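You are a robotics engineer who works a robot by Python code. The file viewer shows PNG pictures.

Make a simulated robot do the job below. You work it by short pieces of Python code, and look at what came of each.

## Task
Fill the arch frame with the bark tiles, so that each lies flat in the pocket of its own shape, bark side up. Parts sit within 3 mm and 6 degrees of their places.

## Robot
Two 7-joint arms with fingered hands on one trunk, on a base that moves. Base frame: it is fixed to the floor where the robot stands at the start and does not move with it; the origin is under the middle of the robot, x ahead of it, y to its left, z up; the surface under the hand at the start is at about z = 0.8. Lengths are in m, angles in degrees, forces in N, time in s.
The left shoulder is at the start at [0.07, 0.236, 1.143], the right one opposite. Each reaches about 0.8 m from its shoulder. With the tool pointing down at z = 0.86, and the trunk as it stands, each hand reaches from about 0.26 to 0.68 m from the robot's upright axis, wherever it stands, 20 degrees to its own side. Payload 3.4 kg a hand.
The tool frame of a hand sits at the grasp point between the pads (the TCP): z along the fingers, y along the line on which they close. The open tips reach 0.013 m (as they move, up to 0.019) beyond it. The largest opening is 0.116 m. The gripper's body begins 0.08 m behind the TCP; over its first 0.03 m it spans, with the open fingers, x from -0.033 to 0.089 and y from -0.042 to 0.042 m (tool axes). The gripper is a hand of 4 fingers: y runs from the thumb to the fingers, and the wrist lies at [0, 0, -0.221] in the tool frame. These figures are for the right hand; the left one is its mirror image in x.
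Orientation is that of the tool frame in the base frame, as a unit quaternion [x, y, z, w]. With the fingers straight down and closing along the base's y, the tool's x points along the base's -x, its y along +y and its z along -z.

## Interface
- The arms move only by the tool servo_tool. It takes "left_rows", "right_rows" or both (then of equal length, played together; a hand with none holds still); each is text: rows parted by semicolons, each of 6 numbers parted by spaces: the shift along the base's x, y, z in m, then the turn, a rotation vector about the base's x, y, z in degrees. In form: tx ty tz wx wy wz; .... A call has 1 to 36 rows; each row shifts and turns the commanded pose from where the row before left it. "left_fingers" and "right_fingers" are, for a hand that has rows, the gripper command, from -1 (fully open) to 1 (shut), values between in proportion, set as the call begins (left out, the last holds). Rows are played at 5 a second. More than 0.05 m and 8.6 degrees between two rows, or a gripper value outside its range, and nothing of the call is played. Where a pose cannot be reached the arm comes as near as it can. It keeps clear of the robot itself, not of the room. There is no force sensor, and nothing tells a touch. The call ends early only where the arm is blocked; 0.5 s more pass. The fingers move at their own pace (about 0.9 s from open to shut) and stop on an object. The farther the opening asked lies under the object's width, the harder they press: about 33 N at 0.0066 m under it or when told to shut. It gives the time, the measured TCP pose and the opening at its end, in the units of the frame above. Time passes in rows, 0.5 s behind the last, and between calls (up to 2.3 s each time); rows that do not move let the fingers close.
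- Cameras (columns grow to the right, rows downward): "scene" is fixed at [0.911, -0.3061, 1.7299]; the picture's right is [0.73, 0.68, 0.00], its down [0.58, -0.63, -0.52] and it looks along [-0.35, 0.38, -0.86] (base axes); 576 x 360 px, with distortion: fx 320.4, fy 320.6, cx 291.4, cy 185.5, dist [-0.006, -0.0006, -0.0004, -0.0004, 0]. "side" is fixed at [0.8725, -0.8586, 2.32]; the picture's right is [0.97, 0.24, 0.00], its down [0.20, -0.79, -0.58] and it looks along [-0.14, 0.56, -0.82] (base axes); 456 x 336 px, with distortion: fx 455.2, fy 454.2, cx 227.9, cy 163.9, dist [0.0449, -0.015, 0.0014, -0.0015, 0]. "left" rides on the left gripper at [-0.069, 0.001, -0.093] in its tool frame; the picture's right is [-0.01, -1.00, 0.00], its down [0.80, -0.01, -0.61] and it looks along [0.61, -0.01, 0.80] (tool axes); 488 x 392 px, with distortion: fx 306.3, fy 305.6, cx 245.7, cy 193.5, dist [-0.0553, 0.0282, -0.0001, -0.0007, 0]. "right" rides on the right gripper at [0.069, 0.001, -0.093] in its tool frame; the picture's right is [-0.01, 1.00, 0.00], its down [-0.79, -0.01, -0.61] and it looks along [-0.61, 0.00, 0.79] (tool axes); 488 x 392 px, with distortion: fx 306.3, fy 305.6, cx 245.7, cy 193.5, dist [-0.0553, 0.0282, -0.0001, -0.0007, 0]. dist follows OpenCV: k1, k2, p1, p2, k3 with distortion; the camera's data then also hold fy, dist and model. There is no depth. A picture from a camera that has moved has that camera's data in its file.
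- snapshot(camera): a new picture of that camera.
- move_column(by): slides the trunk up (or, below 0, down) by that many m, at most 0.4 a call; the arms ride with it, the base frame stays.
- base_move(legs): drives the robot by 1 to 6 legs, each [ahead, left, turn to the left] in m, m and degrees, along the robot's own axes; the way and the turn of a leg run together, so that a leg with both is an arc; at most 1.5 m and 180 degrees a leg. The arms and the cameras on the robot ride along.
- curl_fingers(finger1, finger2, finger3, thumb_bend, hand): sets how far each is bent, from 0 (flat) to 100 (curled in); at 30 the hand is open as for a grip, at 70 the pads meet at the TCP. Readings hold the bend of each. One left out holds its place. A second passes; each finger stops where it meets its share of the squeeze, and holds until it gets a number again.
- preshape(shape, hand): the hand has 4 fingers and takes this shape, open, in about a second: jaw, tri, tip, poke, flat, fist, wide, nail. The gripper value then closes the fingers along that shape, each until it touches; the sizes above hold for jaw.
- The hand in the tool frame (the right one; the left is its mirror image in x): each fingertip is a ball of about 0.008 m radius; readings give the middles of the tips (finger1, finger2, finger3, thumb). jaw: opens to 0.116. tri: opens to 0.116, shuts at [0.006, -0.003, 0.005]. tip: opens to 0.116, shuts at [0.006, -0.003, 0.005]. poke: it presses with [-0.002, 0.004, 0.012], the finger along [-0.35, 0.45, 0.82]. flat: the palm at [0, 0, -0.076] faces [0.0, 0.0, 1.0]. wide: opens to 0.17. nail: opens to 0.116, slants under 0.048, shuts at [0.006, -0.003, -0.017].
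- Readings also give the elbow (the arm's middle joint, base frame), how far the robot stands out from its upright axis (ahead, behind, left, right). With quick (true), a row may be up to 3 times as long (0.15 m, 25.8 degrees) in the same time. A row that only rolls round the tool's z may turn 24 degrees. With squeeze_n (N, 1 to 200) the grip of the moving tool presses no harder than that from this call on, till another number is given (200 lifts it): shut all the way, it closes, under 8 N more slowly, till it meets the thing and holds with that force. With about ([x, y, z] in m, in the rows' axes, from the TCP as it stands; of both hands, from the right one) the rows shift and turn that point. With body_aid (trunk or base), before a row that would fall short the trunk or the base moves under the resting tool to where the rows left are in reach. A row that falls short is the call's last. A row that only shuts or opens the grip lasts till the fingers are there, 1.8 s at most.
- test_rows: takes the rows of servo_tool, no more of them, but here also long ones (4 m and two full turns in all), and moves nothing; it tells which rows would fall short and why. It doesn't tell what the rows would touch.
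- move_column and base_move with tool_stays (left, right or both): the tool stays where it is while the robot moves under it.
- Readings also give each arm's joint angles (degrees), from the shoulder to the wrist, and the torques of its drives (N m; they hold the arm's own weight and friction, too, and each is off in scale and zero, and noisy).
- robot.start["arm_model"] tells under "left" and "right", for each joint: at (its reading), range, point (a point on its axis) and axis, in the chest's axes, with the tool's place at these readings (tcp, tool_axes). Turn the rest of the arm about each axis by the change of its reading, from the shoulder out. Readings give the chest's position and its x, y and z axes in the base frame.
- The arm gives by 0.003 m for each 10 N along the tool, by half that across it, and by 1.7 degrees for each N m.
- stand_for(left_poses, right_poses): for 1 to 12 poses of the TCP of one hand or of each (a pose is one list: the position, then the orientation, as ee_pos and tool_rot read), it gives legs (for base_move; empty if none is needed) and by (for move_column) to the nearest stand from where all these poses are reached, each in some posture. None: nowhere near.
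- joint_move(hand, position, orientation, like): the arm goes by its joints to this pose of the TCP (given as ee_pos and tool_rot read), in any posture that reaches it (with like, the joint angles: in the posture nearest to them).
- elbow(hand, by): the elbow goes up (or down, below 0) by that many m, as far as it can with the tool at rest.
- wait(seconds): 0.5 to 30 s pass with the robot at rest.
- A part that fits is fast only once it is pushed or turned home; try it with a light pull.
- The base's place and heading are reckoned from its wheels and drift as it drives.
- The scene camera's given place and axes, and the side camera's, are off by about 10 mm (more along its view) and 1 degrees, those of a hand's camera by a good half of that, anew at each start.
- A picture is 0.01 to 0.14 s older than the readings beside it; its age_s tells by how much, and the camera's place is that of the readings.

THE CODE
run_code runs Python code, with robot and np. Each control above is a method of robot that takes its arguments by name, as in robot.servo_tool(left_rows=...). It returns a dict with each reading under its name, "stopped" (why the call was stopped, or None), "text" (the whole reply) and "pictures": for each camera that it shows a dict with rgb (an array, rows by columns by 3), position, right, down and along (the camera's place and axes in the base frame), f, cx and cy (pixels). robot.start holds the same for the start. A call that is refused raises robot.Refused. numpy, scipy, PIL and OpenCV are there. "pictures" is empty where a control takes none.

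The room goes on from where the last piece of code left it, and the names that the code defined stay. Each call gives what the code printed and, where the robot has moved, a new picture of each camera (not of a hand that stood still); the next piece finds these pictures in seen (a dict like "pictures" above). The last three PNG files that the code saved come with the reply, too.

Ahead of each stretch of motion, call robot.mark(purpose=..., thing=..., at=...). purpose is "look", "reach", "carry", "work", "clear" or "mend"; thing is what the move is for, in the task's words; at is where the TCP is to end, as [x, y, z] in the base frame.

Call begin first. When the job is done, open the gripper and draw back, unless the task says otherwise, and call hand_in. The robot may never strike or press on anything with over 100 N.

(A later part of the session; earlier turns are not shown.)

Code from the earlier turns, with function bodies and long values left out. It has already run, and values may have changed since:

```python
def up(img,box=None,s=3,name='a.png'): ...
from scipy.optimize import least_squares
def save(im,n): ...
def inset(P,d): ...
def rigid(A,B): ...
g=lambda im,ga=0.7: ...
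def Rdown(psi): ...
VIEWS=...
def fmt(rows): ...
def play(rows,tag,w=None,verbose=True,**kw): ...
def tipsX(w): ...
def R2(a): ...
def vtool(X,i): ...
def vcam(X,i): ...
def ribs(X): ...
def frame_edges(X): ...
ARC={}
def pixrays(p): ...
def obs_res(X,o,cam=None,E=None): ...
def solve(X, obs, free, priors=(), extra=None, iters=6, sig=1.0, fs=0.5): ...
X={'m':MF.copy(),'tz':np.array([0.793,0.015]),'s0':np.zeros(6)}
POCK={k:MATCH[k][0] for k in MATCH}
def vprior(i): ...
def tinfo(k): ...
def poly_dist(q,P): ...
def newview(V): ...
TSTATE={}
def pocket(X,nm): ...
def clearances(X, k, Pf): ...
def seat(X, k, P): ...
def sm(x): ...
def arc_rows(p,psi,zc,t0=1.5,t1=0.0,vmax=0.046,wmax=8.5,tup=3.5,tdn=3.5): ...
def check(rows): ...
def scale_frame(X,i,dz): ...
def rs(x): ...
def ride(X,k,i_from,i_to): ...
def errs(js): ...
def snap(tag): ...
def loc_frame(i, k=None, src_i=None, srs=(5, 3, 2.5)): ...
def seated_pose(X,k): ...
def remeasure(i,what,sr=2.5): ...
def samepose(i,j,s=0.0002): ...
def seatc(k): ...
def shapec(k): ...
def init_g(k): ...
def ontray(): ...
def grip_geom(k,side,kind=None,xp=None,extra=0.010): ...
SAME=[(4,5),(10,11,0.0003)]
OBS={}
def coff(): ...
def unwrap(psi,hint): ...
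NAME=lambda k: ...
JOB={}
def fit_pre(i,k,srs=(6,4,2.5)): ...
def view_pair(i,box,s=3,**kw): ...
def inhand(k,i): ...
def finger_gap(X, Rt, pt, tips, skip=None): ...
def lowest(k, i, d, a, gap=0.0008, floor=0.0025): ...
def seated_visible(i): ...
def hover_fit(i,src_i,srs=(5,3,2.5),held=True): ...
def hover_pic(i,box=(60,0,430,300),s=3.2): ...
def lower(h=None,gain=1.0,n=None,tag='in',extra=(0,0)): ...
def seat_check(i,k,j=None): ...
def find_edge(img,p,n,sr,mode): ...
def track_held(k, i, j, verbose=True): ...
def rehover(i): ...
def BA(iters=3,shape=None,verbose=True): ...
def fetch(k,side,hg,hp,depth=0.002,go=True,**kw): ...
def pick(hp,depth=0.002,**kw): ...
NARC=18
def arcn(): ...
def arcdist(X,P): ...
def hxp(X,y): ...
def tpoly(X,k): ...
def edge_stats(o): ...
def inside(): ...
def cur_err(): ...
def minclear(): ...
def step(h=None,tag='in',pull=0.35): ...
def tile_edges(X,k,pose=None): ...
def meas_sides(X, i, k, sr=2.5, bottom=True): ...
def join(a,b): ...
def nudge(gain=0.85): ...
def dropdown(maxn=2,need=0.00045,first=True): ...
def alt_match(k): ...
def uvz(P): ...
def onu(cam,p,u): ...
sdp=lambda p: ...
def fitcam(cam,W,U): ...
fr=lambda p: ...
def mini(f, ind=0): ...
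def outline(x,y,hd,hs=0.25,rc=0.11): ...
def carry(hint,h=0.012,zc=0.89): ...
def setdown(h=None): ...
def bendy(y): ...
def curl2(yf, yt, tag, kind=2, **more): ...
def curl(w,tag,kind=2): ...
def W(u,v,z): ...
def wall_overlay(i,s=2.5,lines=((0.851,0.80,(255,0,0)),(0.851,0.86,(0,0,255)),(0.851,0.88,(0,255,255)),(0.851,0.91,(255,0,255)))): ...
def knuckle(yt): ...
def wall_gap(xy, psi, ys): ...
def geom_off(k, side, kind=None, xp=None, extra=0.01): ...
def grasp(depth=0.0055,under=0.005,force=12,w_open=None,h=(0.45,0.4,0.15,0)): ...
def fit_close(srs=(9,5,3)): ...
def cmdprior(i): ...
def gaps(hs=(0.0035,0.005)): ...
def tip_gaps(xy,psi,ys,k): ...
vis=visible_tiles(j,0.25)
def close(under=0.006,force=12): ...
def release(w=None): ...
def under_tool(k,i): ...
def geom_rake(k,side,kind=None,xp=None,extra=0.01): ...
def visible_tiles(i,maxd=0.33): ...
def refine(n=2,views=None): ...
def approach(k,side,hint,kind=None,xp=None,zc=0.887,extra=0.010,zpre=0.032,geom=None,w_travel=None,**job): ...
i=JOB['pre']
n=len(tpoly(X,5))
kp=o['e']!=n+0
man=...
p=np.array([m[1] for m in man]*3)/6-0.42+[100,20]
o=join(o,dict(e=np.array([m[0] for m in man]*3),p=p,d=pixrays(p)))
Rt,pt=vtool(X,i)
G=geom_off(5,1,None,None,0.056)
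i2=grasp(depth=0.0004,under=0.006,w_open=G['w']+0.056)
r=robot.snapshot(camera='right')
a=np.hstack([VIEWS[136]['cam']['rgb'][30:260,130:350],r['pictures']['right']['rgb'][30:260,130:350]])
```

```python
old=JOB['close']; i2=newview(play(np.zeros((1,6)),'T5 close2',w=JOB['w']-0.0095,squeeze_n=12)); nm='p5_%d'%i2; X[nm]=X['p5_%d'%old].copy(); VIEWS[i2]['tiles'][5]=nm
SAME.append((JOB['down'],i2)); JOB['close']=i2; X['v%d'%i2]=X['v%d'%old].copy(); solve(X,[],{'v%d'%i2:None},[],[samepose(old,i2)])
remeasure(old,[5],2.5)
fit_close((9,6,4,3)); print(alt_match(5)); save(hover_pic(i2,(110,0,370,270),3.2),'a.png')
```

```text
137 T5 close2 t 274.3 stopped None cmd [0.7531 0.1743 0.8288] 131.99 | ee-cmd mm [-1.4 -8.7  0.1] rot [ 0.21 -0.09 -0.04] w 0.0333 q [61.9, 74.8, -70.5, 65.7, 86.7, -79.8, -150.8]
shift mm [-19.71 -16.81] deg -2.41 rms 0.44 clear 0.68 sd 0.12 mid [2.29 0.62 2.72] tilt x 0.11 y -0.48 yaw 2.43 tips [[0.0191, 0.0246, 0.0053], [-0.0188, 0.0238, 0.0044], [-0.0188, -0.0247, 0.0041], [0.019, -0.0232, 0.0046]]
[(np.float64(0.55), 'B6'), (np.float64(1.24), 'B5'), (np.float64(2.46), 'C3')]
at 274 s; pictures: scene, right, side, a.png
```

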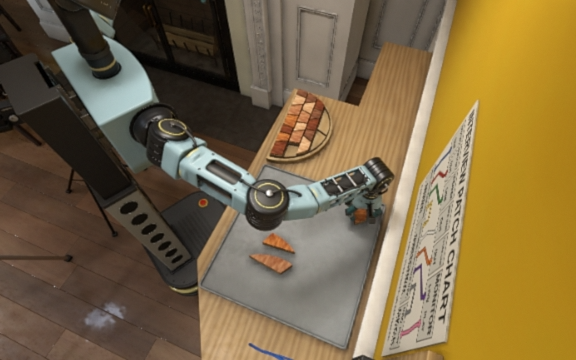

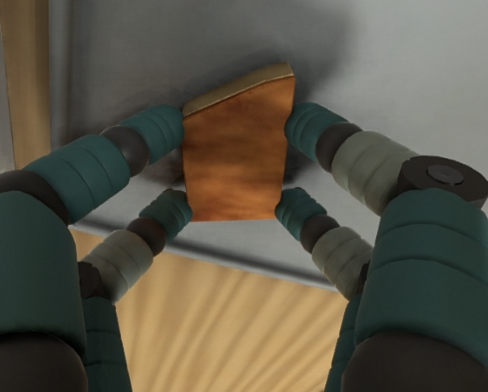

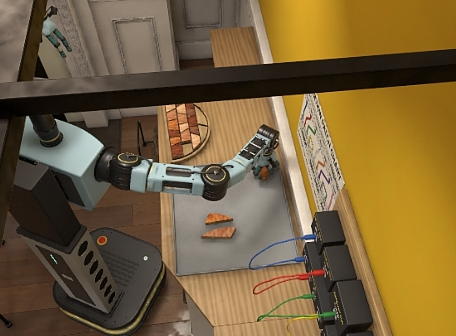

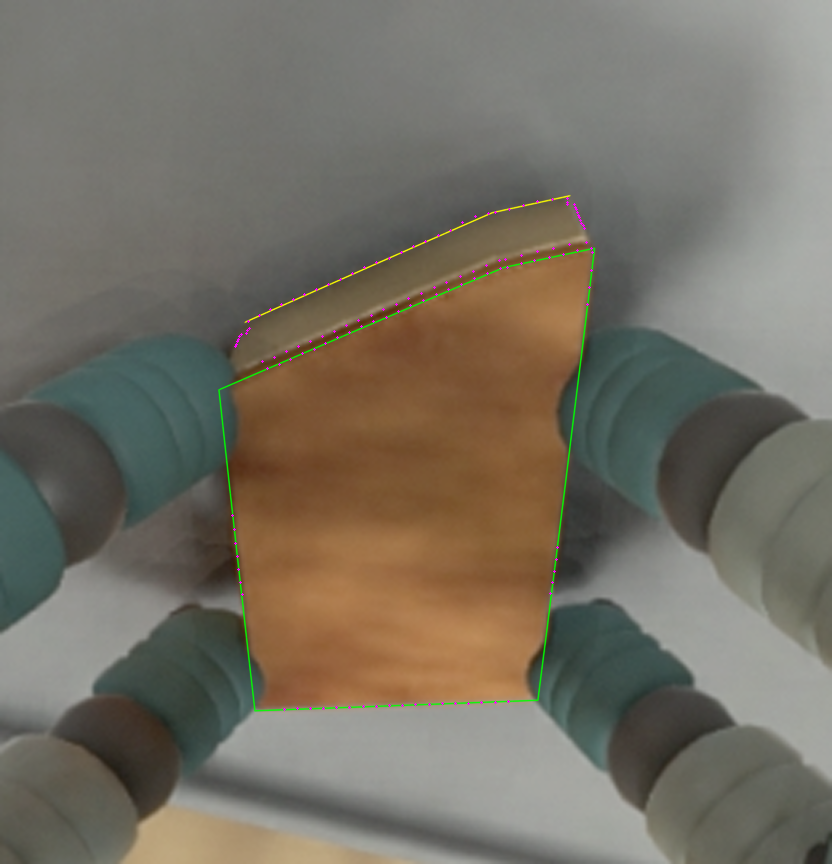

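```python
P=X['t5'].reshape(-1,2); Q,a=seat(X,5,P); print((clearances(X,5,Q)*1e3).round(2).tolist())
FOFF=np.array([-0.0014,-0.0045,-0.0002])
i=carry(114.5); print(VIEWS[i]['r']['right_fingertips']); save(hover_pic(i,(60,0,430,270),3),'a.png')
```

```text
[[0.68, 0.76], [0.78, 0.4], [0.75, 0.81], [0.64, 0.59]]
138 T5 hover t 278.1 stopped None cmd [0.4275 0.2085 0.862 ] 117.07 | ee-cmd mm [-1.9 -7.6 -0.5] rot [-0.2   0.12  0.  ] w 0.0335 q [69.8, 61.1, -76.7, 112.4, 79.5, -89.5, -75.6]
  free tilt 0.1 deg, score 85 against 85
  frame n 324 med 0.13 sd [0.07 0.06 0.12] | held was mid [2.29 0.62 2.72] tilt x 0.11 y -0.48 yaw 2.43 now mid [2.13 0.48 2.69] tilt x 0.18 y -0.36 yaw 2.27 med 0.20
  to go [  0.76   0.39 -15.81] deg -0.29 lowest 12.0 clear now [[-0.3, 0.1], [0.8, 0.9], [1.5, 1.8], [0.5, 0.7]] min -0.29
138 T5 hover fit [-2.19 -4.96 -0.42] [-0.26  0.1   0.13] cam [-1.39 -8.28 -0.65] [-0.34  0.07  0.06] ee [-1.9 -7.6 -0.5] [0.1159, -0.1897, 1.1401]
[[0.0189, 0.025, 0.0033], [-0.0188, 0.0238, 0.0044], [-0.0188, -0.0247, 0.0041], [0.019, -0.0232, 0.0046]]
at 278 s; pictures: scene, right, side, a.png
```

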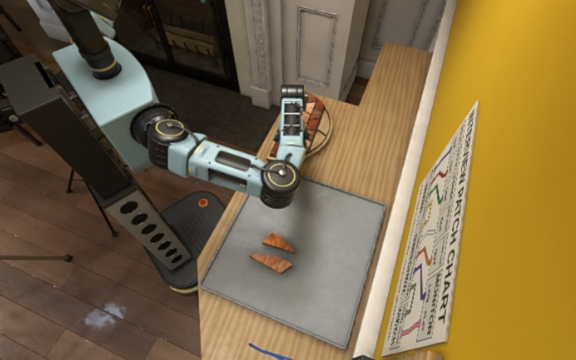

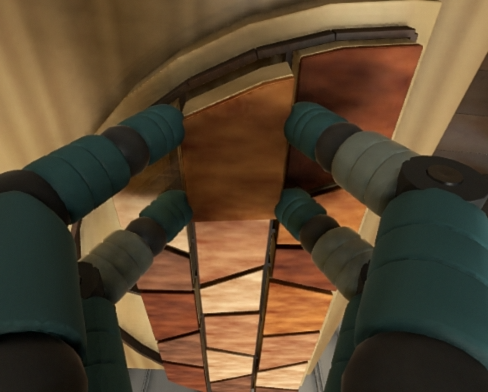

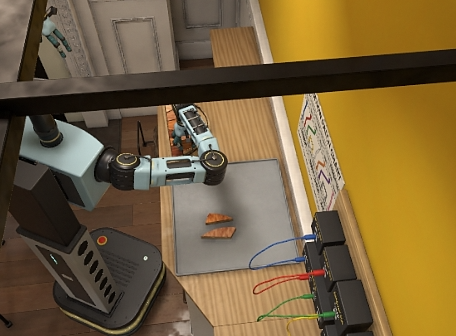

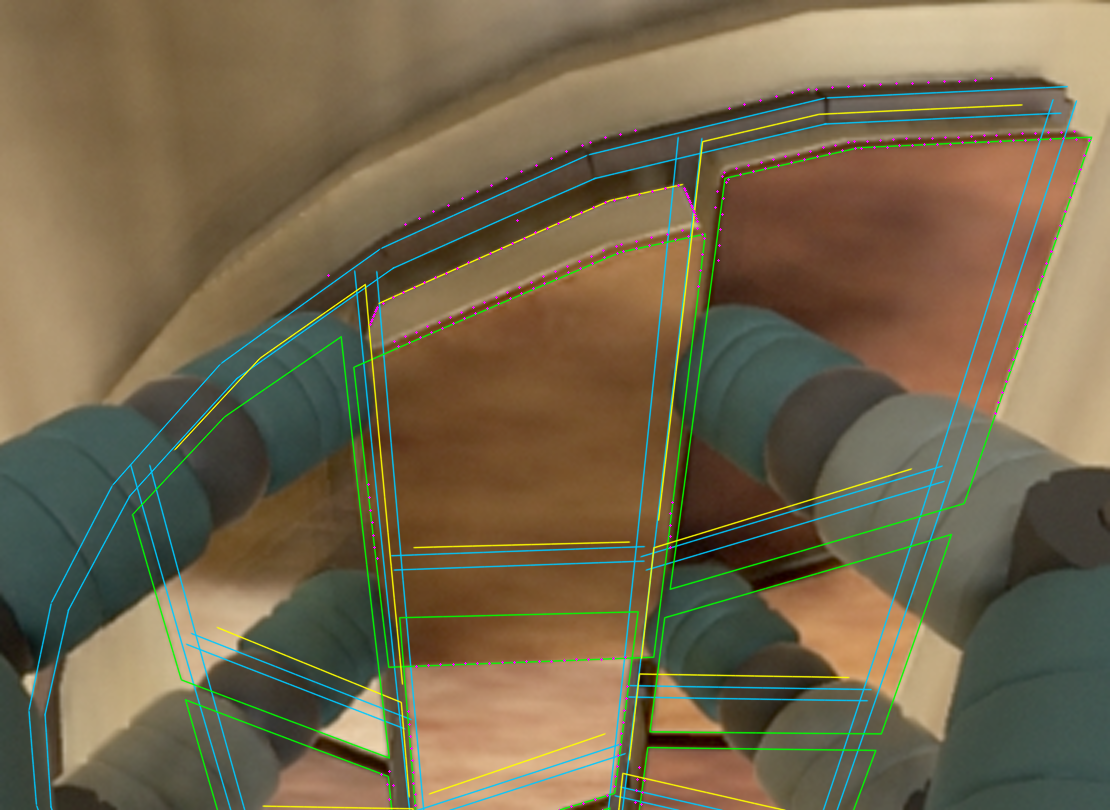

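```python
JOB['low']=0.0115
dropdown(maxn=1,need=0.00025)
```

```text
139 T5 low t 278.9 stopped None cmd [0.428  0.2087 0.8577] 116.77 | ee-cmd mm [-1.5 -8.   2.6] rot [-0.2   0.12 -0.21] w 0.0335 q [69.4, 61.1, -76.9, 112.1, 79.2, -89.0, -75.4]
  free tilt 0.1 deg, score 85 against 85
  frame n 336 med 0.14 sd [0.06 0.06 0.11] | held was mid [2.29 0.62 2.72] tilt x 0.11 y -0.48 yaw 2.43 now mid [2.15 0.39 2.65] tilt x 0.21 y -0.21 yaw 2.36 med 0.19
  to go [ -0.78   0.2  -11.94] deg 0.32 lowest 12.0 clear now [[1.4, 1.2], [0.3, -0.4], [0.2, 0.0], [1.3, 1.0]] min -0.38
139 T5 low fit [-1.17 -4.97 -0.03] [-0.33  0.17 -0.09] cam [-1.91 -8.17  0.83] [-0.37  0.28 -0.21] ee [-1.5 -8.   2.6] [0.1159, -0.1896, 1.1401]
140 T5 fine t 279.5 stopped None cmd [0.4273 0.2089 0.8578] 117.04 | ee-cmd mm [-2.5 -7.8  0.3] rot [-0.23  0.28 -0.13] w 0.0335 q [69.4, 60.9, -76.9, 112.0, 79.1, -89.1, -75.7]
  free tilt 0.1 deg, score 86 against 85
  frame n 326 med 0.15 sd [0.06 0.06 0.12] | held was mid [2.29 0.62 2.72] tilt x 0.11 y -0.48 yaw 2.43 now mid [2.13 0.42 2.7 ] tilt x 0.19 y -0.21 yaw 2.32 med 0.18
  to go [  0.14   0.1  -11.8 ] deg -0.11 lowest 12.0 clear now [[0.5, 0.7], [0.7, 0.5], [0.9, 1.0], [0.6, 0.6]] min 0.46
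140 T5 fine fit [-1.39 -5.03 -0.18] [-0.35  0.14  0.03] cam [-1.79 -8.38  0.3 ] [-0.41  0.21  0.03] ee [-2.5 -7.8  0.3] [0.1159, -0.1897, 1.1401]
141 T5 open t 280.5 stopped None cmd [0.4273 0.2089 0.8578] 117.04 | ee-cmd mm [-2.8 -7.6  0.4] rot [-0.23  0.28  0.03] w 0.0477 q [69.4, 60.8, -76.9, 112.0, 79.2, -89.1, -75.8]
  seated? corner heights [-0.4 -1.2 -1.  -0.4] sd z 0.23 shift [0.1 1. ] med 0.18 n [33  6 20 24 20  0  0  0  0  0  0  6 21] clear [[1.2, 1.2], [1.7, 1.0], [0.3, 0.3], [-0.3, -0.4]]
  moved on release [  0.15   1.21 -12.54]
  as flat: med 0.27 clear [[1.2, 1.3], [1.1, 0.5], [0.2, 0.3], [0.2, 0.2]]
at 281 s; pictures: scene, right, side, a.png
```

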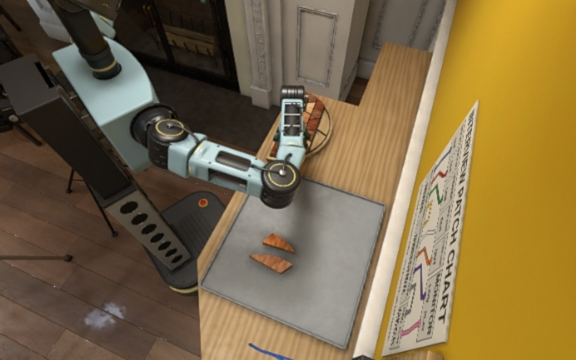

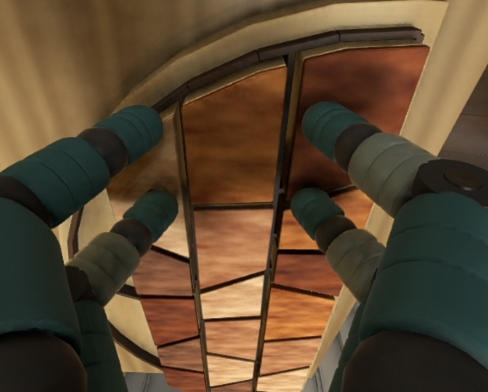

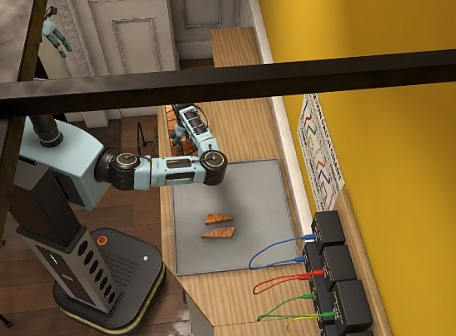

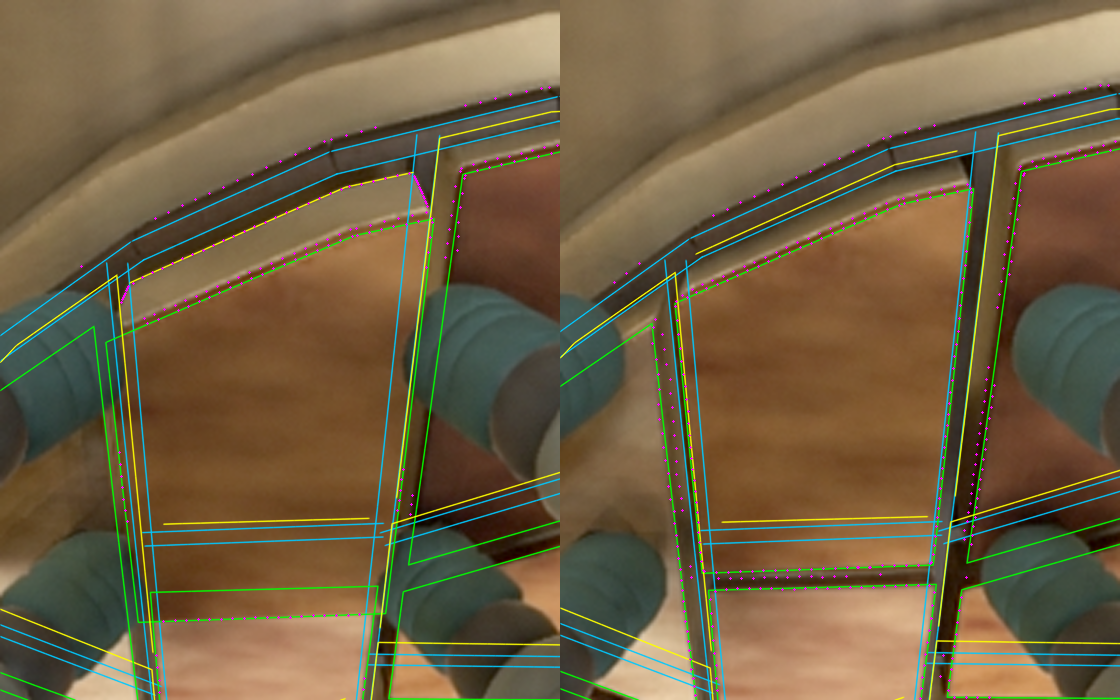

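```python
BA(2,verbose=False)
from scipy.optimize import brentq
def touch_y(P,xy,psi):
    # for each finger: how far from the tool's middle plane its ball's centre is when it first touches the polygon P
    R=Rdown(psi)[:2,:2]; out=[]
    for x,s in zip((0.019,-0.019,-0.019,0.019),(1,1,-1,-1)):
        f=lambda y:poly_dist(xy+R@[x,s*y],P)[0]-0.008
        ys=np.arange(0.07,-0.01,-0.002); v=[f(y) for y in ys]; j=next((q for q in range(len(ys)) if v[q]<0),None)
        out.append(np.nan if not j else brentq(f,ys[j],ys[j-1]))
    return np.array(out)
def geom_arc(k,side,kind=None,xp=None,extra=0.010):
    c,a,L=tinfo(k); A=R2(np.radians(a)); P=tpoly(X,k); p0=a+(180 if side>0 else 0)
    def rs(q):
        t=touch_y(P,c+A@[xp,q[0]],p0+q[1]); return np.array([t[0]-t[3],t[1]-t[2]])*1e3
    s=least_squares(rs,[0.001,0.0],x_scale=[1e-3,1.0],diff_step=None,jac=lambda q:np.array([(rs(q+h)-rs(q-h))/(2*h.sum()) for h in (np.array([1e-4,0]),np.array([0,0.1]))]).T)
    xy=c+A@[xp,s.x[0]]; psi=p0+s.x[1]; t=touch_y(P,xy,psi); ws=np.array([t[0]+t[3],t[1]+t[2]])-0.016; w=ws.max()
    R=Rdown(psi)[:2,:2]; tips=xy+tipsX(w+extra)[:,:2]@R.T
    oth={j:(poly_dist(tips,tpoly(X,j))-0.008).min() for j in ontray() if j!=k} or {0:1.0}; j=min(oth,key=oth.get)
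    return dict(k=k,side=side,kind=4,xp=xp,xy=xy,psi=psi,w=w,ws=ws,phi=s.x[1],own=t-0.008,near=(j,oth[j]),tips=tips)
for k in (11,12):
    c,a,L=tinfo(k); P=X['t%d'%k].reshape(-1,2); Q,_=seat(X,k,P)
    print(k,'a %.1f'%a,((tpoly(X,k)-c)@R2(np.radians(a))*1e3).round(1).tolist(),(clearances(X,k,Q)*1e3).round(2).tolist())
    for xp in ((-0.014,-0.010,-0.006,0.0) if k==11 else (0.0,0.006,0.010,0.013)):
        G=geom_arc(k,-1,None,xp,0.007); print('  ',xp,'phi %.1f'%G['phi'],(G['ws']*1e3).round(1),G['near'])
vs=[key[0] for key,o in OBS.items() if key[1] in (11,12) and o is not None]; print(sorted(set(vs)))
ims=[view_pair(i,(0,0,488,392),1.7,frame=False) for i in (119,)]+[view_pair(i,(0,0,488,392),1.7,frame=False) for i in sorted(set(vs))[3:4]]
save(np.hstack(ims),'a.png')
```

```text
11 a 24.6 [[-44.7, -14.2], [59.8, -14.2], [36.8, 2.5], [9.4, 15.3], [-19.8, 23.4], [-25.6, 24.3]] [[0.18, 0.55], [0.55, 0.18], [0.57, 0.31]]
   -0.014 phi -4.5 [36.6 30.7] (12, np.float64(0.007572396633976859))
   -0.01 phi -7.0 [38.9 29.6] (12, np.float64(0.005734852916393184))
   -0.006 phi -8.0 [38.4 27.8] (12, np.float64(0.0048958881906584605))
   0.0 phi -9.0 [37.1 25. ] (12, np.float64(0.0038315032485391892))
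12 a 13.0 [[-72.4, -17.3], [35.4, -17.3], [54.7, 22.2], [35.9, 23.1], [6.1, 20.1], [-22.8, 12.1], [-49.8, -0.6]] [[0.53, -0.07], [0.61, 0.28], [0.05, 0.59]]
   0.0 phi 6.3 [30.3 38.7] (11, np.float64(0.007295848169050026))
   0.006 phi 5.5 [32.  39.3] (11, np.float64(0.007415595307401313))
   0.01 phi 4.9 [33.1 39.7] (11, np.float64(0.007495029143344831))
   0.013 phi 4.5 [33.9 39.9] (11, np.float64(0.007554395640448356))
[0, 18, 19, 20, 24, 25, 26, 30, 31, 32, 43, 119, 120, 121]
at 281 s; pictures: a.png
```

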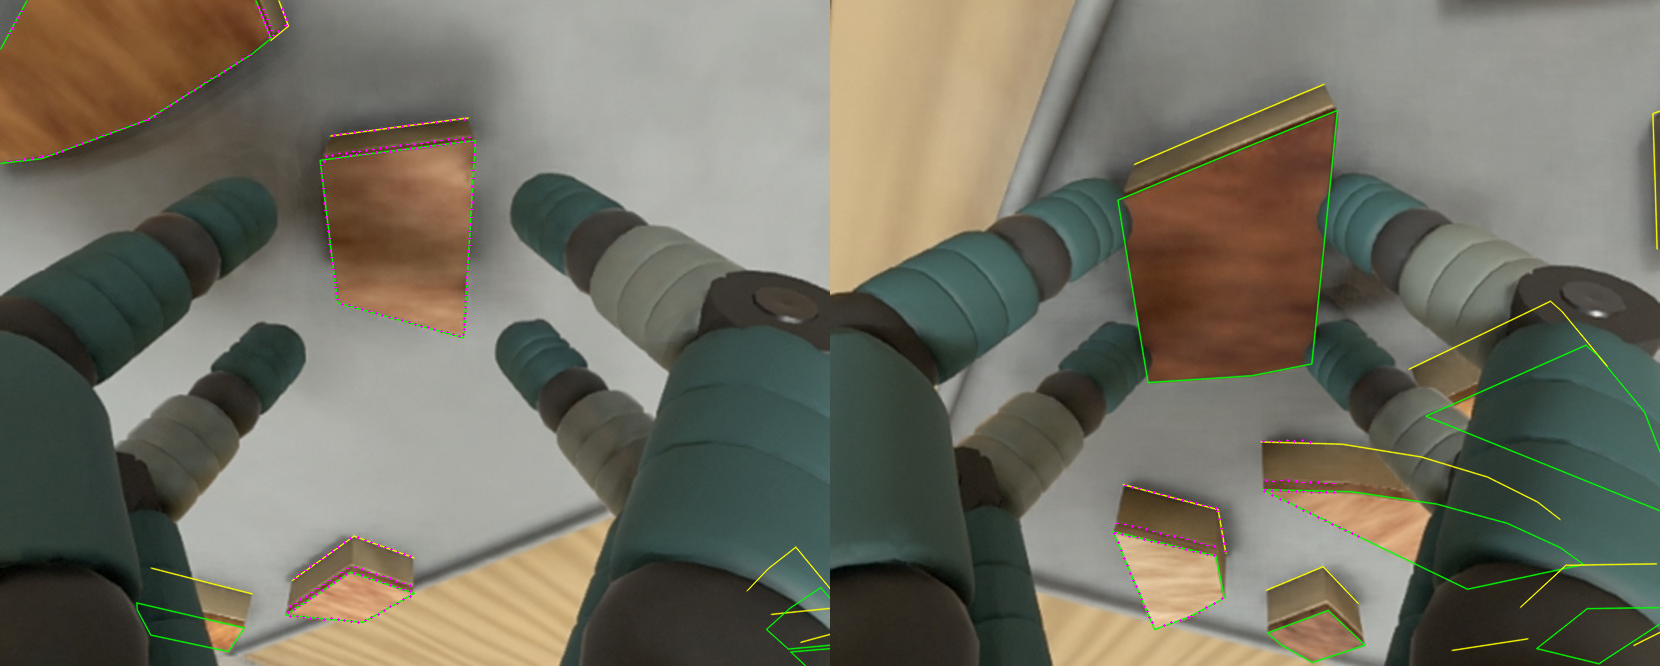

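```python
_pocket=pocket
def pocket(X,nm):
    if nm[0]!='D': return _pocket(X,nm)
    R,cy,y1,y2,y3=X['fg']; d=X['dD']; v=lambda j:np.array([R*np.cos(np.pi*j/NARC),cy+R*np.sin(np.pi*j/NARC)])
    b=np.array([d[0],y3]); e=np.array([d[1],R+cy])-b; t=np.linalg.solve(np.c_[e,v(8)-v(9)],v(8)-b); tp=b+t[0]*e; h=hxp(X,y3)
    return np.array([(-h,y3),b,tp,v(9),v(10),v(11),v(12)]) if nm=='D1' else np.array([b,(h,y3),v(6),v(7),v(8),tp])
print(NARC,X['fg'],X['dD'],X['cl'])
full={k:tpoly(X,k).copy() for k in (11,12)}
for k in (11,12):
    Q=inset(pocket(X,POCK[k]),0.0023); P=full[k]; a=np.radians(rigid(Q,P)[0]); Qw=(Q-Q.mean(0))@R2(a).T+P.mean(0); c,al,_=tinfo(k)
    print(k,'ideal',((Qw-c)@R2(np.radians(al))*1e3).round(1).tolist())
ARC_OLD=dict(ARC)
for k in (11,12): X['t%d'%k]=full[k].ravel().copy(); del ARC[k]
for it in range(2):
    BA(3,shape=sorted(set(TSTATE)|{11,12}),verbose=False)
    for key in [q for q,o in OBS.items() if q[1] in (11,12) and o is not None]: remeasure(key[0],[key[1]],2.5)
BA(3,shape=sorted(set(TSTATE)|{11,12}),verbose=True)
for k in (11,12):
    c,a,L=tinfo(k); P=X['t%d'%k].reshape(-1,2); Q,_=seat(X,k,P); print(k,(L*1e3).round(1).tolist(),(clearances(X,k,Q)*1e3).round(2).tolist())
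    print({q[0]:(len(o['e']),round(float(np.median(np.abs(obs_res(X,o)))),2)) for q,o in OBS.items() if q[1]==k and o is not None})
```

```text
18 [1.69828981e-01 6.13520131e-05 4.59941992e-02 8.79945632e-02
 1.25957341e-01] [0.00109629 0.02244574] [0.00074997]
11 ideal [[-43.3, -13.7], [58.3, -14.0], [35.7, 2.9], [9.3, 15.4], [-18.9, 23.0], [-25.1, 23.6]]
12 ideal [[-71.1, -17.2], [34.9, -16.6], [53.1, 21.3], [35.1, 22.7], [6.0, 20.0], [-22.2, 12.3], [-48.5, -0.2]]
m [-4.39  4.42 -0.  ] [ 0.42 -0.19 -0.34] tz [0.8059 0.0191] tb [5.e-05] fp [0.3135 0.2884 0.4288 0.824 ] fr [0.003  0.0071] fg [1.698e-01 1.000e-04 4.600e-02 8.800e-02 1.259e-01]
  sd {'m': [0.06, 0.06, 0.29, 0.23, 0.36, 0.39], 'tz': [0.31, 0.03], 'fp': [0.14, 0.14, 0.44, 0.31], 'fr': [0.01, 0.03]}
  cl [0.00073294] co {'co1': [-0.79, -0.7, 0.81, -1.18, 0.59, -1.1], 'co2': [-1.19, -3.97, -0.26, -1.2, 1.04, 2.44]}
11 [[-44.7, -14.2], [60.1, -14.2], [35.2, 3.4], [8.7, 15.7], [-17.8, 22.7], [-26.1, 23.6]] [[0.71, 0.23], [-0.11, 0.51], [0.52, 0.43], [0.46, 0.41], [0.75, 0.51], [0.49, 0.16]]
{0: (44, 0.12), 24: (123, 0.16), 25: (132, 0.15), 26: (132, 0.19), 30: (75, 0.21), 31: (67, 0.45), 32: (68, 0.39), 119: (58, 0.08), 120: (62, 0.13), 121: (60, 0.07)}
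12 [[-72.7, -17.3], [35.5, -17.3], [54.6, 21.4], [35.9, 23.0], [6.7, 20.5], [-20.9, 13.1], [-47.2, 0.8]] [[0.31, 0.31], [0.48, 0.3], [0.32, 0.31], [0.34, 0.24], [0.25, 0.34], [0.48, 0.5], [0.71, -0.03]]
{0: (57, 0.12), 18: (50, 0.13), 19: (61, 0.33), 20: (44, 0.25), 24: (110, 0.2), 30: (88, 0.21), 31: (102, 0.32), 32: (107, 0.4), 43: (116, 0.41)}
at 281 s; pictures: none, as the robot has not moved
```

```python
for k in sorted(TSTATE):
    P=X['t%d'%k].reshape(-1,2); Q,_=seat(X,k,P); print(k,POCK[k],ARC.get(k),(clearances(X,k,Q)*1e3).round(2).tolist())
# residual of each rib face, in mm outward, from close views
E=frame_edges(X); rb=ribs(X); acc={}
for key,o in OBS.items():
    if key[1]!='f' or o is None or key[0]<2: continue
    cam=vcam(X,o['i']); r0=obs_res(X,o,cam,E); E5=E.reshape(-1,2,2,2,3); nr=E5[:,:,0,0]-E5[:,::-1,0,0]; nr/=np.linalg.norm(nr,axis=-1,keepdims=True)
    r1=obs_res(X,o,cam,(E5+nr[:,:,None,None]*1e-4).reshape(-1,2,3)); sens=(r1-r0)/0.1; mm=-r0/sens
    for e,m,s_ in zip(o['e'],mm,sens):
        if abs(s_)>1.3: acc.setdefault(int(e),[]).append(m)
for j in [3,19]+list(range(20,38)):
    print(j,(rb[j]*1e3).round().tolist(),{('+-'[(e%4)//2]+'tb'[e%2]):(len(acc[e]),round(float(np.median(acc[e])),2)) for e in range(4*j,4*j+4) if e in acc})
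save(np.hstack([view_pair(98,(230,0,400,340),3.5),view_pair(90,(250,0,420,340),3.5)]),'a.png')
```

```text
1 C1 3 [[0.79, 0.76], [0.7, 0.81], [0.79, 0.77], [0.75, 0.75]]
2 B1 3 [[0.82, 0.73], [0.8, 0.7], [0.85, 0.79], [0.57, 0.9]]
3 A3 None [[0.66, 0.7], [0.71, 0.8], [0.73, 0.65], [0.73, 0.8]]
4 B5 None [[0.79, 0.71], [0.72, 0.65], [0.7, 0.77], [0.69, 0.67]]
5 B6 1 [[0.69, 0.77], [0.79, 0.4], [0.76, 0.82], [0.65, 0.59]]
6 A2 None [[0.81, 0.7], [0.8, 0.81], [0.74, 0.72], [0.71, 0.89]]
7 B3 None [[0.79, 0.71], [0.59, 0.76], [0.71, 0.82], [0.73, 0.61]]
8 A5 None [[0.79, 0.7], [0.75, 0.77], [0.69, 0.78], [0.77, 0.76]]
9 C4 None [[0.78, 0.77], [0.72, 0.76], [0.75, 0.79], [0.77, 0.72]]
10 A7 1 [[0.75, 0.82], [0.77, 0.77], [0.79, 0.77], [0.8, 0.74]]
13 B2 None [[0.7, 0.73], [0.7, 0.77], [0.71, 0.73], [0.79, 0.68]]
14 C2 None [[0.78, 0.76], [0.81, 0.81], [0.74, 0.75], [0.79, 0.83]]
15 C5 1 [[0.7, 0.71], [0.69, 0.64], [0.75, 0.73], [0.67, 0.67]]
16 A1 3 [[0.74, 0.78], [0.8, 0.77], [0.75, 0.77], [0.8, 0.77]]
17 A4 None [[0.71, 0.74], [0.69, 0.74], [0.75, 0.69], [0.7, 0.72]]
18 C3 None [[0.74, 0.78], [0.78, 0.73], [0.77, 0.74], [0.73, 0.78]]
19 A6 None [[0.73, 0.73], [0.74, 0.7], [0.72, 0.74], [0.71, 0.74]]
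20 B4 None [[0.79, 0.68], [0.69, 0.72], [0.75, 0.72], [0.67, 0.75]]
3 [[-114.0, 126.0], [114.0, 126.0]] {'+t': (421, -0.02), '+b': (26, 0.06), '-b': (397, 0.01)}
19 [[1.0, 126.0], [22.0, 170.0]] {'+t': (122, -0.0), '+b': (4, -0.02), '-t': (3, 0.1), '-b': (132, -0.0)}
20 [[170.0, 0.0], [167.0, 30.0]] {'-b': (56, 0.03)}
21 [[167.0, 30.0], [160.0, 58.0]] {'+t': (2, -0.12), '+b': (2, 0.03), '-b': (45, -0.0)}
22 [[160.0, 58.0], [147.0, 85.0]] {'+t': (8, -0.08), '+b': (1, 0.02), '-b': (58, 0.01)}
23 [[147.0, 85.0], [130.0, 109.0]] {'+b': (22, -0.07), '-t': (18, 0.0), '-b': (10, 0.04)}
24 [[130.0, 109.0], [109.0, 130.0]] {'+b': (32, -0.08), '-t': (28, 0.02)}
25 [[109.0, 130.0], [85.0, 147.0]] {'+b': (67, -0.02), '-t': (87, -0.02)}
26 [[85.0, 147.0], [58.0, 160.0]] {'+b': (146, -0.0), '-t': (159, -0.01)}
27 [[58.0, 160.0], [29.0, 167.0]] {'+b': (35, -0.05), '-t': (37, 0.05)}
28 [[29.0, 167.0], [0.0, 170.0]] {'+b': (49, -0.03), '-t': (16, -0.03)}
29 [[0.0, 170.0], [-29.0, 167.0]] {'+b': (91, -0.04), '-t': (78, -0.06)}
30 [[-29.0, 167.0], [-58.0, 160.0]] {'+b': (93, -0.03), '-t': (104, 0.01)}
31 [[-58.0, 160.0], [-85.0, 147.0]] {'+b': (115, -0.01), '-t': (126, -0.01)}
32 [[-85.0, 147.0], [-109.0, 130.0]] {'+b': (52, -0.01), '-t': (148, 0.01), '-b': (3, -0.64)}
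33 [[-109.0, 130.0], [-130.0, 109.0]] {'+b': (31, 0.03), '-t': (25, -0.04), '-b': (22, 0.06)}
34 [[-130.0, 109.0], [-147.0, 85.0]] {'+t': (24, 0.07), '-b': (55, 0.04)}
35 [[-147.0, 85.0], [-160.0, 58.0]] {'+t': (49, -0.08), '+b': (1, 0.35), '-t': (2, 0.15), '-b': (11, -0.18)}
36 [[-160.0, 58.0], [-167.0, 30.0]] {'+t': (20, -0.11), '+b': (10, 0.17), '-t': (17, 0.22), '-b': (20, 0.04)}
37 [[-167.0, 30.0], [-170.0, 0.0]] {'+t': (4, -0.04), '+b': (27, 0.09), '-t': (27, 0.04), '-b': (50, -0.07)}
at 281 s; pictures: a.png
```

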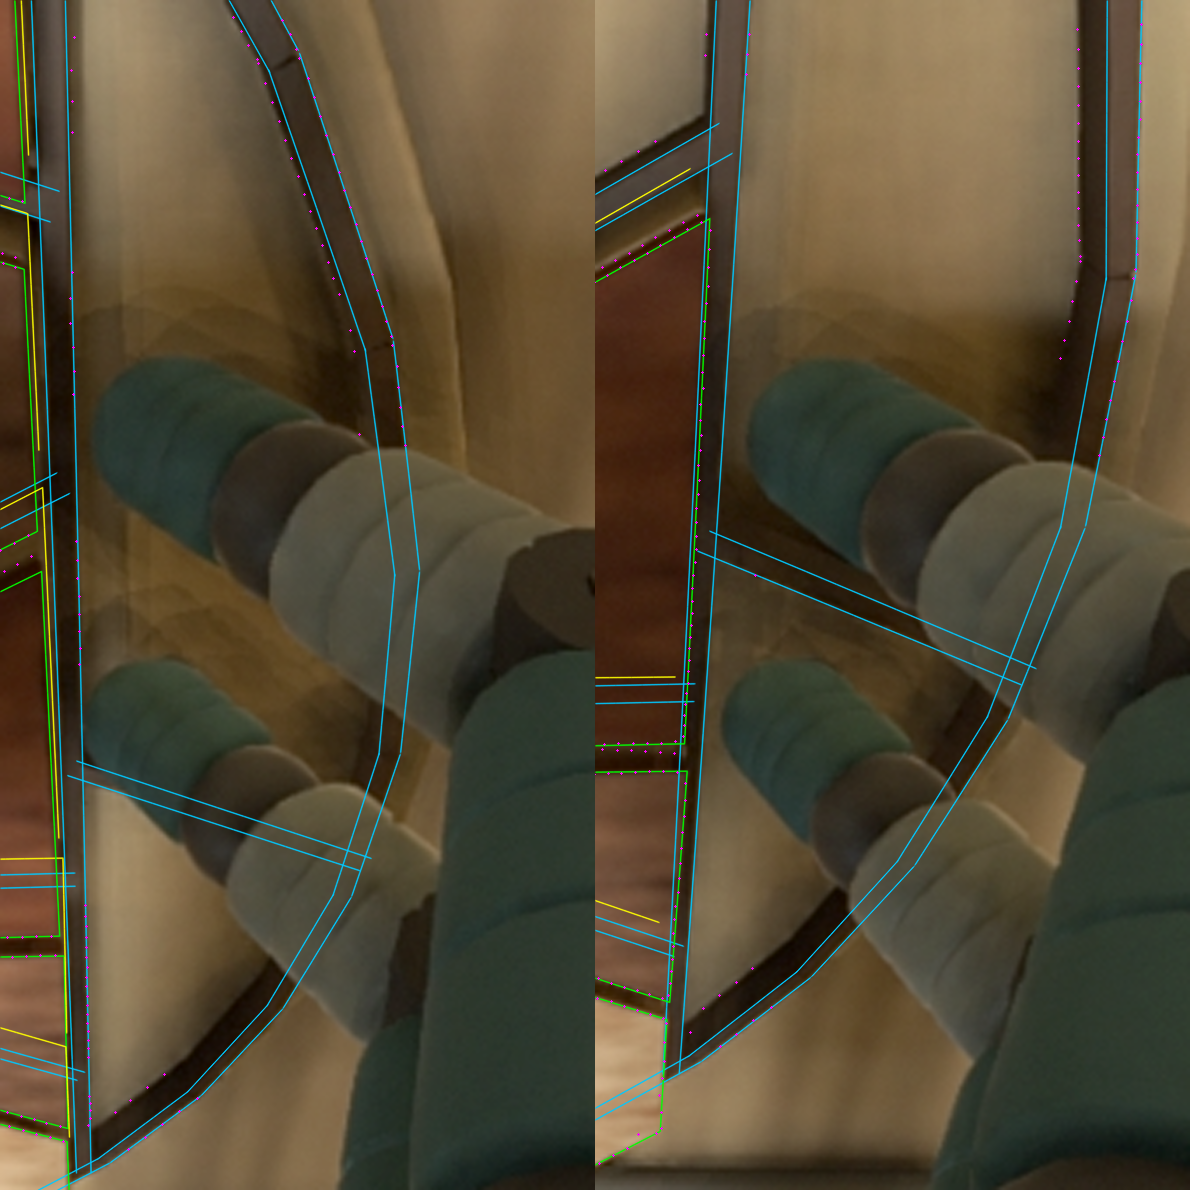

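```python
def geom_D(k,side,kind=None,xp=None,extra=0.008):
    G=geom_arc(k,side,kind,xp,extra); G['xy']=G['xy']+Rdown(G['psi'])[:2,0]*JOB.get('back',0); return G
i=approach(12,-1,18,xp=0.008,extra=0.008,zpre=0.045,geom=geom_D,w_travel='keep',back=0.034,zc=0.895)
print(VIEWS[i]['r']['stopped'])
vis=visible_tiles(i); print(vis)
for sr in (6,4,2.5):
    remeasure(i,vis,sr); solve(X,[OBS[(i,j)] for j in vis],{'v%d'%i:None},[vprior(i)],[cmdprior(i)])
errs([i]); print({j:round(float(obs_res(X,OBS[(i,j)]).std()),2) for j in vis if OBS[(i,j)]})
save(view_pair(i,(140,0,460,290),4,frame=False),'a.png')
```

```text
Traceback (most recent call last):
  File "code145", line 3, in <module>
    i=approach(12,-1,18,xp=0.008,extra=0.008,zpre=0.045,geom=geom_D,w_travel='keep',back=0.034,zc=0.895)
  File "code128", line 4, in approach
    rows=check(arc_rows(tgt,psi,zc,t0=2,t1=0.5))
RuntimeError: right hand would fall short: row 15, 16 (row 15: joint 2 at its end (1 is at the shoulder); short by 0.006 m and 1.0 degrees; another posture of the arm reaches the last pose; with body_aid the robot looks for a place from which the rows are in reach)
right fingertips at the last pose, as now bent (base frame): [[0.603, -0.121, 0.866], [0.639, -0.11, 0.866], [0.659, -0.17, 0.866], [0.623, -0.182, 0.867]]
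at 281 s; pictures: scene, side
```

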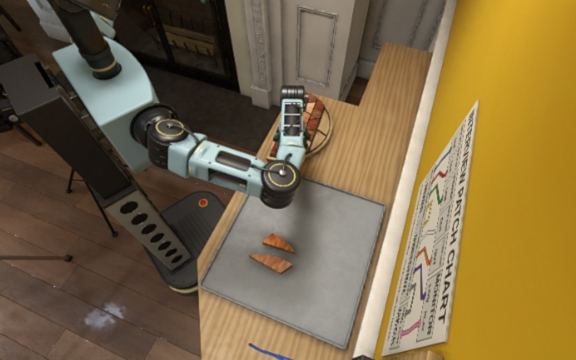

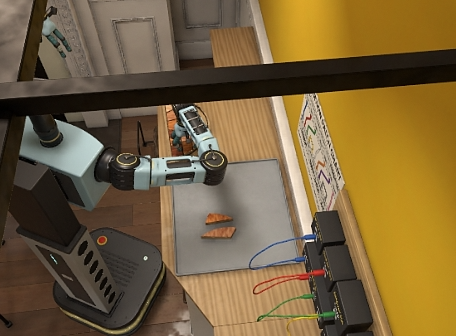

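```python
def try_rows(k,side,xp,back,zpre,hint,zc=0.89):
    JOB.clear(); JOB['back']=back; G=geom_D(k,side,None,xp); tgt=np.r_[G['xy'],X['tz'].sum()+zpre]-coff()[:3]
    rows=arc_rows(tgt,unwrap(G['psi'],hint),zc,t0=2,t1=0.5); JOB['back']=0; G0=geom_D(k,side,None,xp); d=np.r_[G0['xy']-G['xy'],0.004-zpre]
    rows=np.vstack([rows,np.c_[np.tile(d/4,(4,1)),np.zeros((4,3))]]); t=robot.test_rows(right_rows=fmt(rows))['text']
    print(k,back,zpre,len(rows),t.split('\n')[0][:170])
for back,zpre in ((0.034,0.032),(0.024,0.032),(0.015,0.032),(0.0,0.032)): try_rows(12,-1,0.008,back,zpre,18)
for back,zpre in ((0.0,0.032),(0.0,0.05)): try_rows(11,-1,-0.004,back,zpre,18)
```

```text
12 0.034 0.032 21 every row is in reach
12 0.024 0.032 21 every row is in reach
12 0.015 0.032 21 every row is in reach
12 0.0 0.032 21 every row is in reach
11 0.0 0.032 21 every row is in reach
11 0.0 0.05 21 every row is in reach
at 281 s; pictures: scene, side
```

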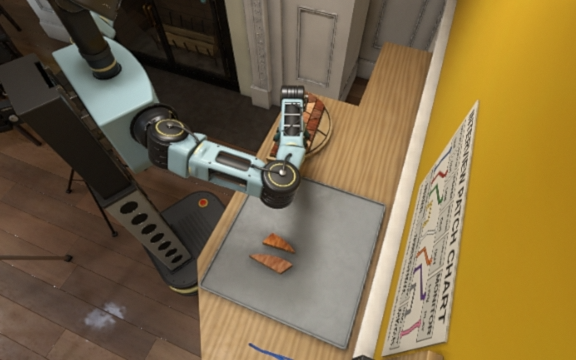

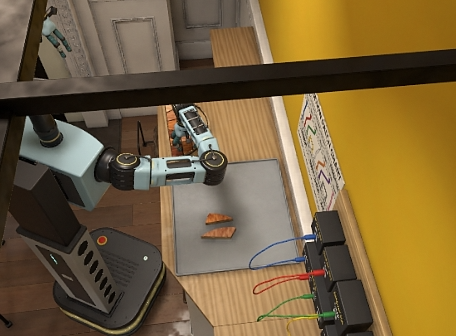

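```python
i=approach(12,-1,18,xp=0.008,extra=0.008,zpre=0.030,geom=geom_D,w_travel='keep',back=0.029,zc=0.885)
print(VIEWS[i]['r']['stopped'])
vis=visible_tiles(i); print(vis)
for sr in (6,4,2.5):
    remeasure(i,vis,sr); solve(X,[OBS[(i,j)] for j in vis],{'v%d'%i:None},[vprior(i)],[cmdprior(i)])
errs([i]); print({j:round(float(obs_res(X,OBS[(i,j)]).std()),2) for j in vis if OBS[(i,j)]})
save(view_pair(i,(140,0,460,290),4,frame=False),'a.png')
```

```text
142 T12 pre t 284.5 stopped None cmd [ 0.6376 -0.1354  0.8553] 18.07 | ee-cmd mm [-1.  -8.7 -0.2] rot [-0.1  -0.13 -0.02] w 0.0482 q [67.5, 145.5, -98.1, 133.0, 89.5, -62.1, -40.4]
None
[11, 12]
142 T12 pre fit [-0.97 -4.62 -0.25] [-0.01 -0.04  0.09] cam [-2.38 -7.58 -0.91] [ 0.03 -0.09 -0.05] ee [-1.  -8.7 -0.2] [0.1163, -0.1929, 1.142]
{11: 0.37, 12: 0.42}
at 285 s; pictures: scene, right, side, a.png
```

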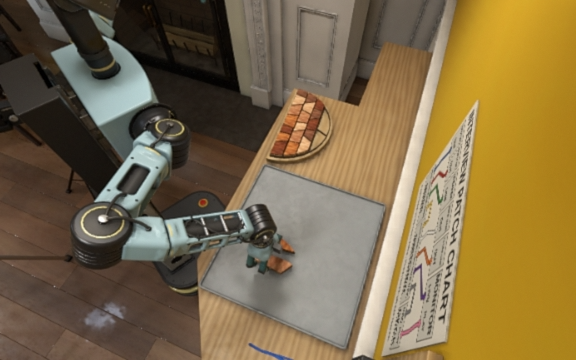

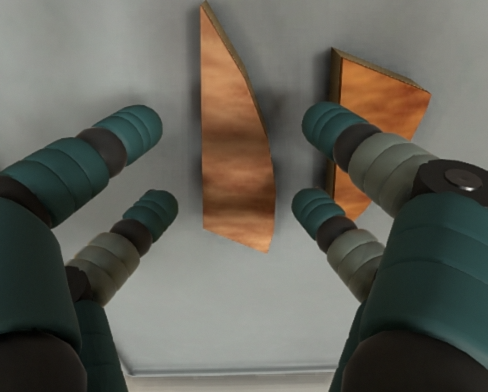

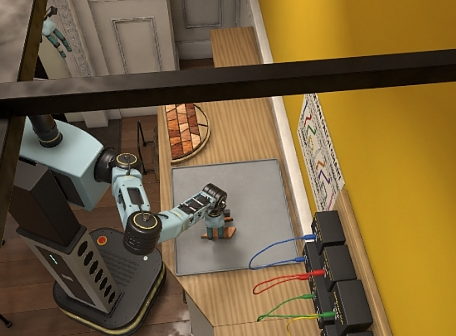

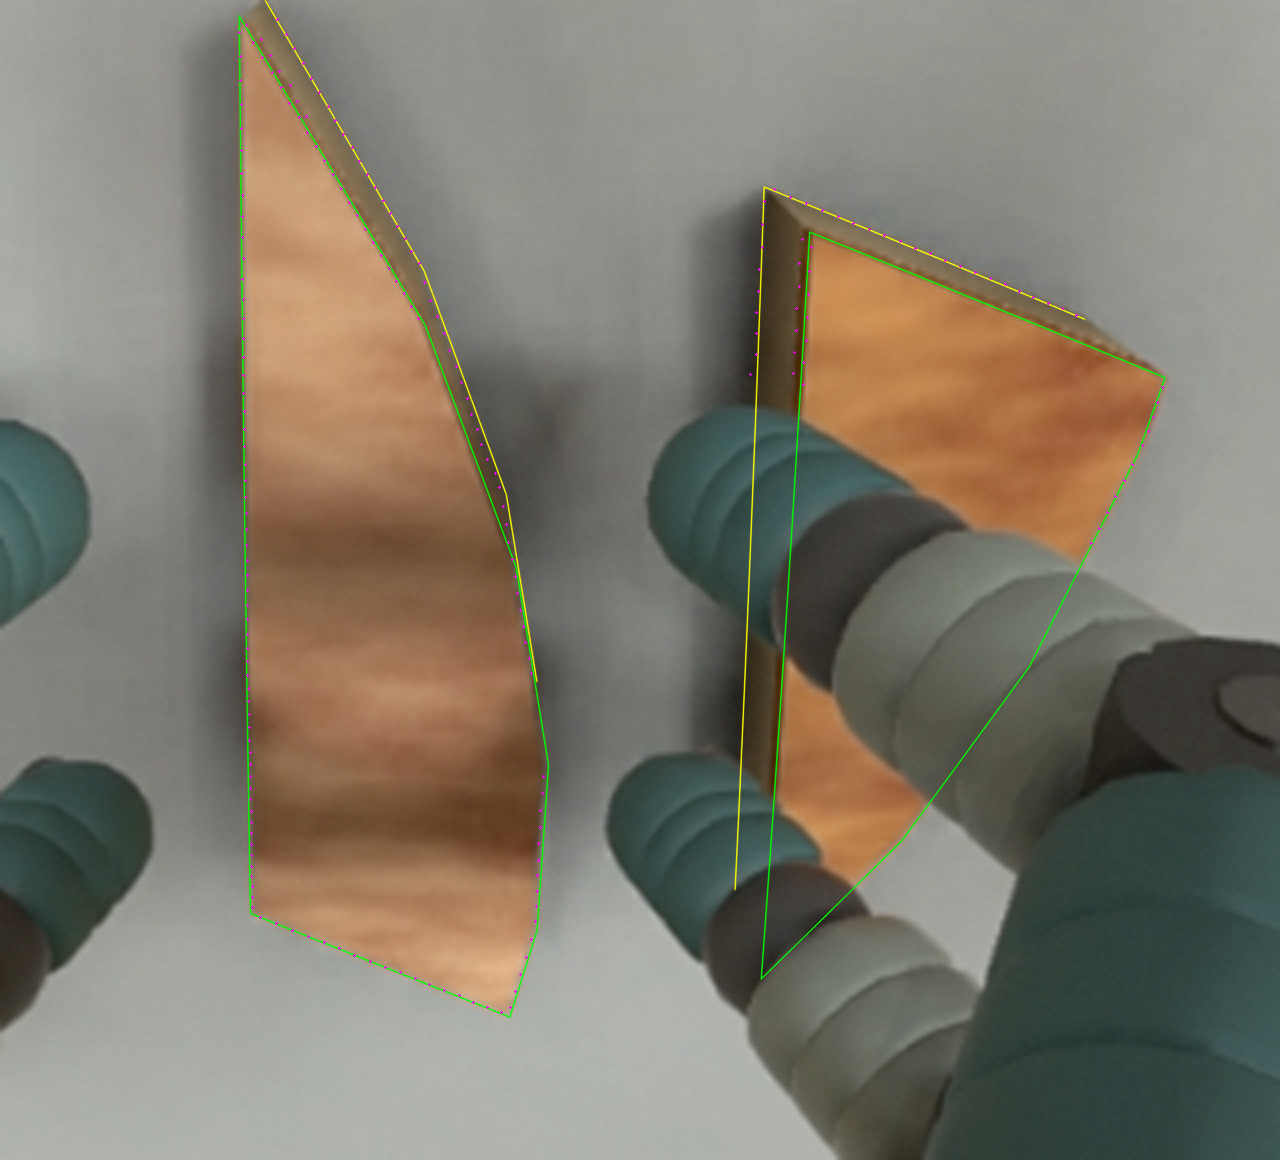

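```python
for key,o in OBS.items():
    if key[1] in (11,12) and o is not None and key[0]<100: o['w']=0.08
for it in range(3):
    BA(2,shape=sorted(set(TSTATE)|{11,12}),verbose=False); remeasure(i,[11,12],2.0)
BA(2,shape=sorted(set(TSTATE)|{11,12}),verbose=False); errs([i])
for k in (11,12):
    c,a,L=tinfo(k); P=X['t%d'%k].reshape(-1,2); Q,_=seat(X,k,P); print(k,(L*1e3).round(1).tolist(),(clearances(X,k,Q)*1e3).round(2).tolist())
    print({q[0]:(len(o['e']),round(float(np.median(np.abs(obs_res(X,o)))),2)) for q,o in OBS.items() if q[1]==k and o is not None})
JOB['back']=0; G=geom_D(12,-1,None,0.008,0.0482-0.0395); print(G['ws'],G['phi'],G['near'])
save(np.hstack([view_pair(i,(185,0,290,130),8,frame=False),view_pair(i,(185,130,290,260),8,frame=False)]),'a.png')
```

```text
142 T12 pre fit [-0.82 -4.48 -0.52] [-0.03 -0.02  0.09] cam [-2.38 -7.58 -0.91] [ 0.03 -0.09 -0.05] ee [-1.  -8.7 -0.2] [0.1163, -0.1929, 1.142]
11 [[-44.3, -14.2], [59.0, -14.2], [35.8, 3.1], [9.1, 15.6], [-17.1, 22.6], [-25.8, 23.6]] [[0.61, 0.47], [0.44, 0.43], [0.52, 0.44], [0.48, 0.45], [0.85, 0.57], [0.56, 0.34]]
{0: (44, 0.13), 24: (123, 0.22), 25: (132, 0.17), 26: (132, 0.28), 30: (75, 0.33), 31: (67, 0.57), 32: (68, 0.25), 119: (58, 0.07), 120: (62, 0.13), 121: (60, 0.07), 142: (55, 0.16)}
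12 [[-72.7, -17.0], [35.6, -17.0], [54.2, 21.1], [35.8, 22.7], [7.1, 20.2], [-21.0, 12.6], [-48.2, 0.1]] [[0.47, 0.75], [0.54, 0.6], [0.47, 0.52], [0.51, 0.59], [0.66, 0.78], [0.87, 0.8], [0.75, -0.11]]
{0: (57, 0.11), 18: (50, 0.28), 19: (61, 0.5), 20: (44, 0.55), 24: (110, 0.18), 30: (88, 0.48), 31: (102, 0.67), 32: (107, 0.51), 43: (116, 0.41), 142: (159, 0.09)}
[0.03219869 0.03892347] 5.056586570105536 (11, np.float64(0.007037304529703083))
at 285 s; pictures: a.png
```

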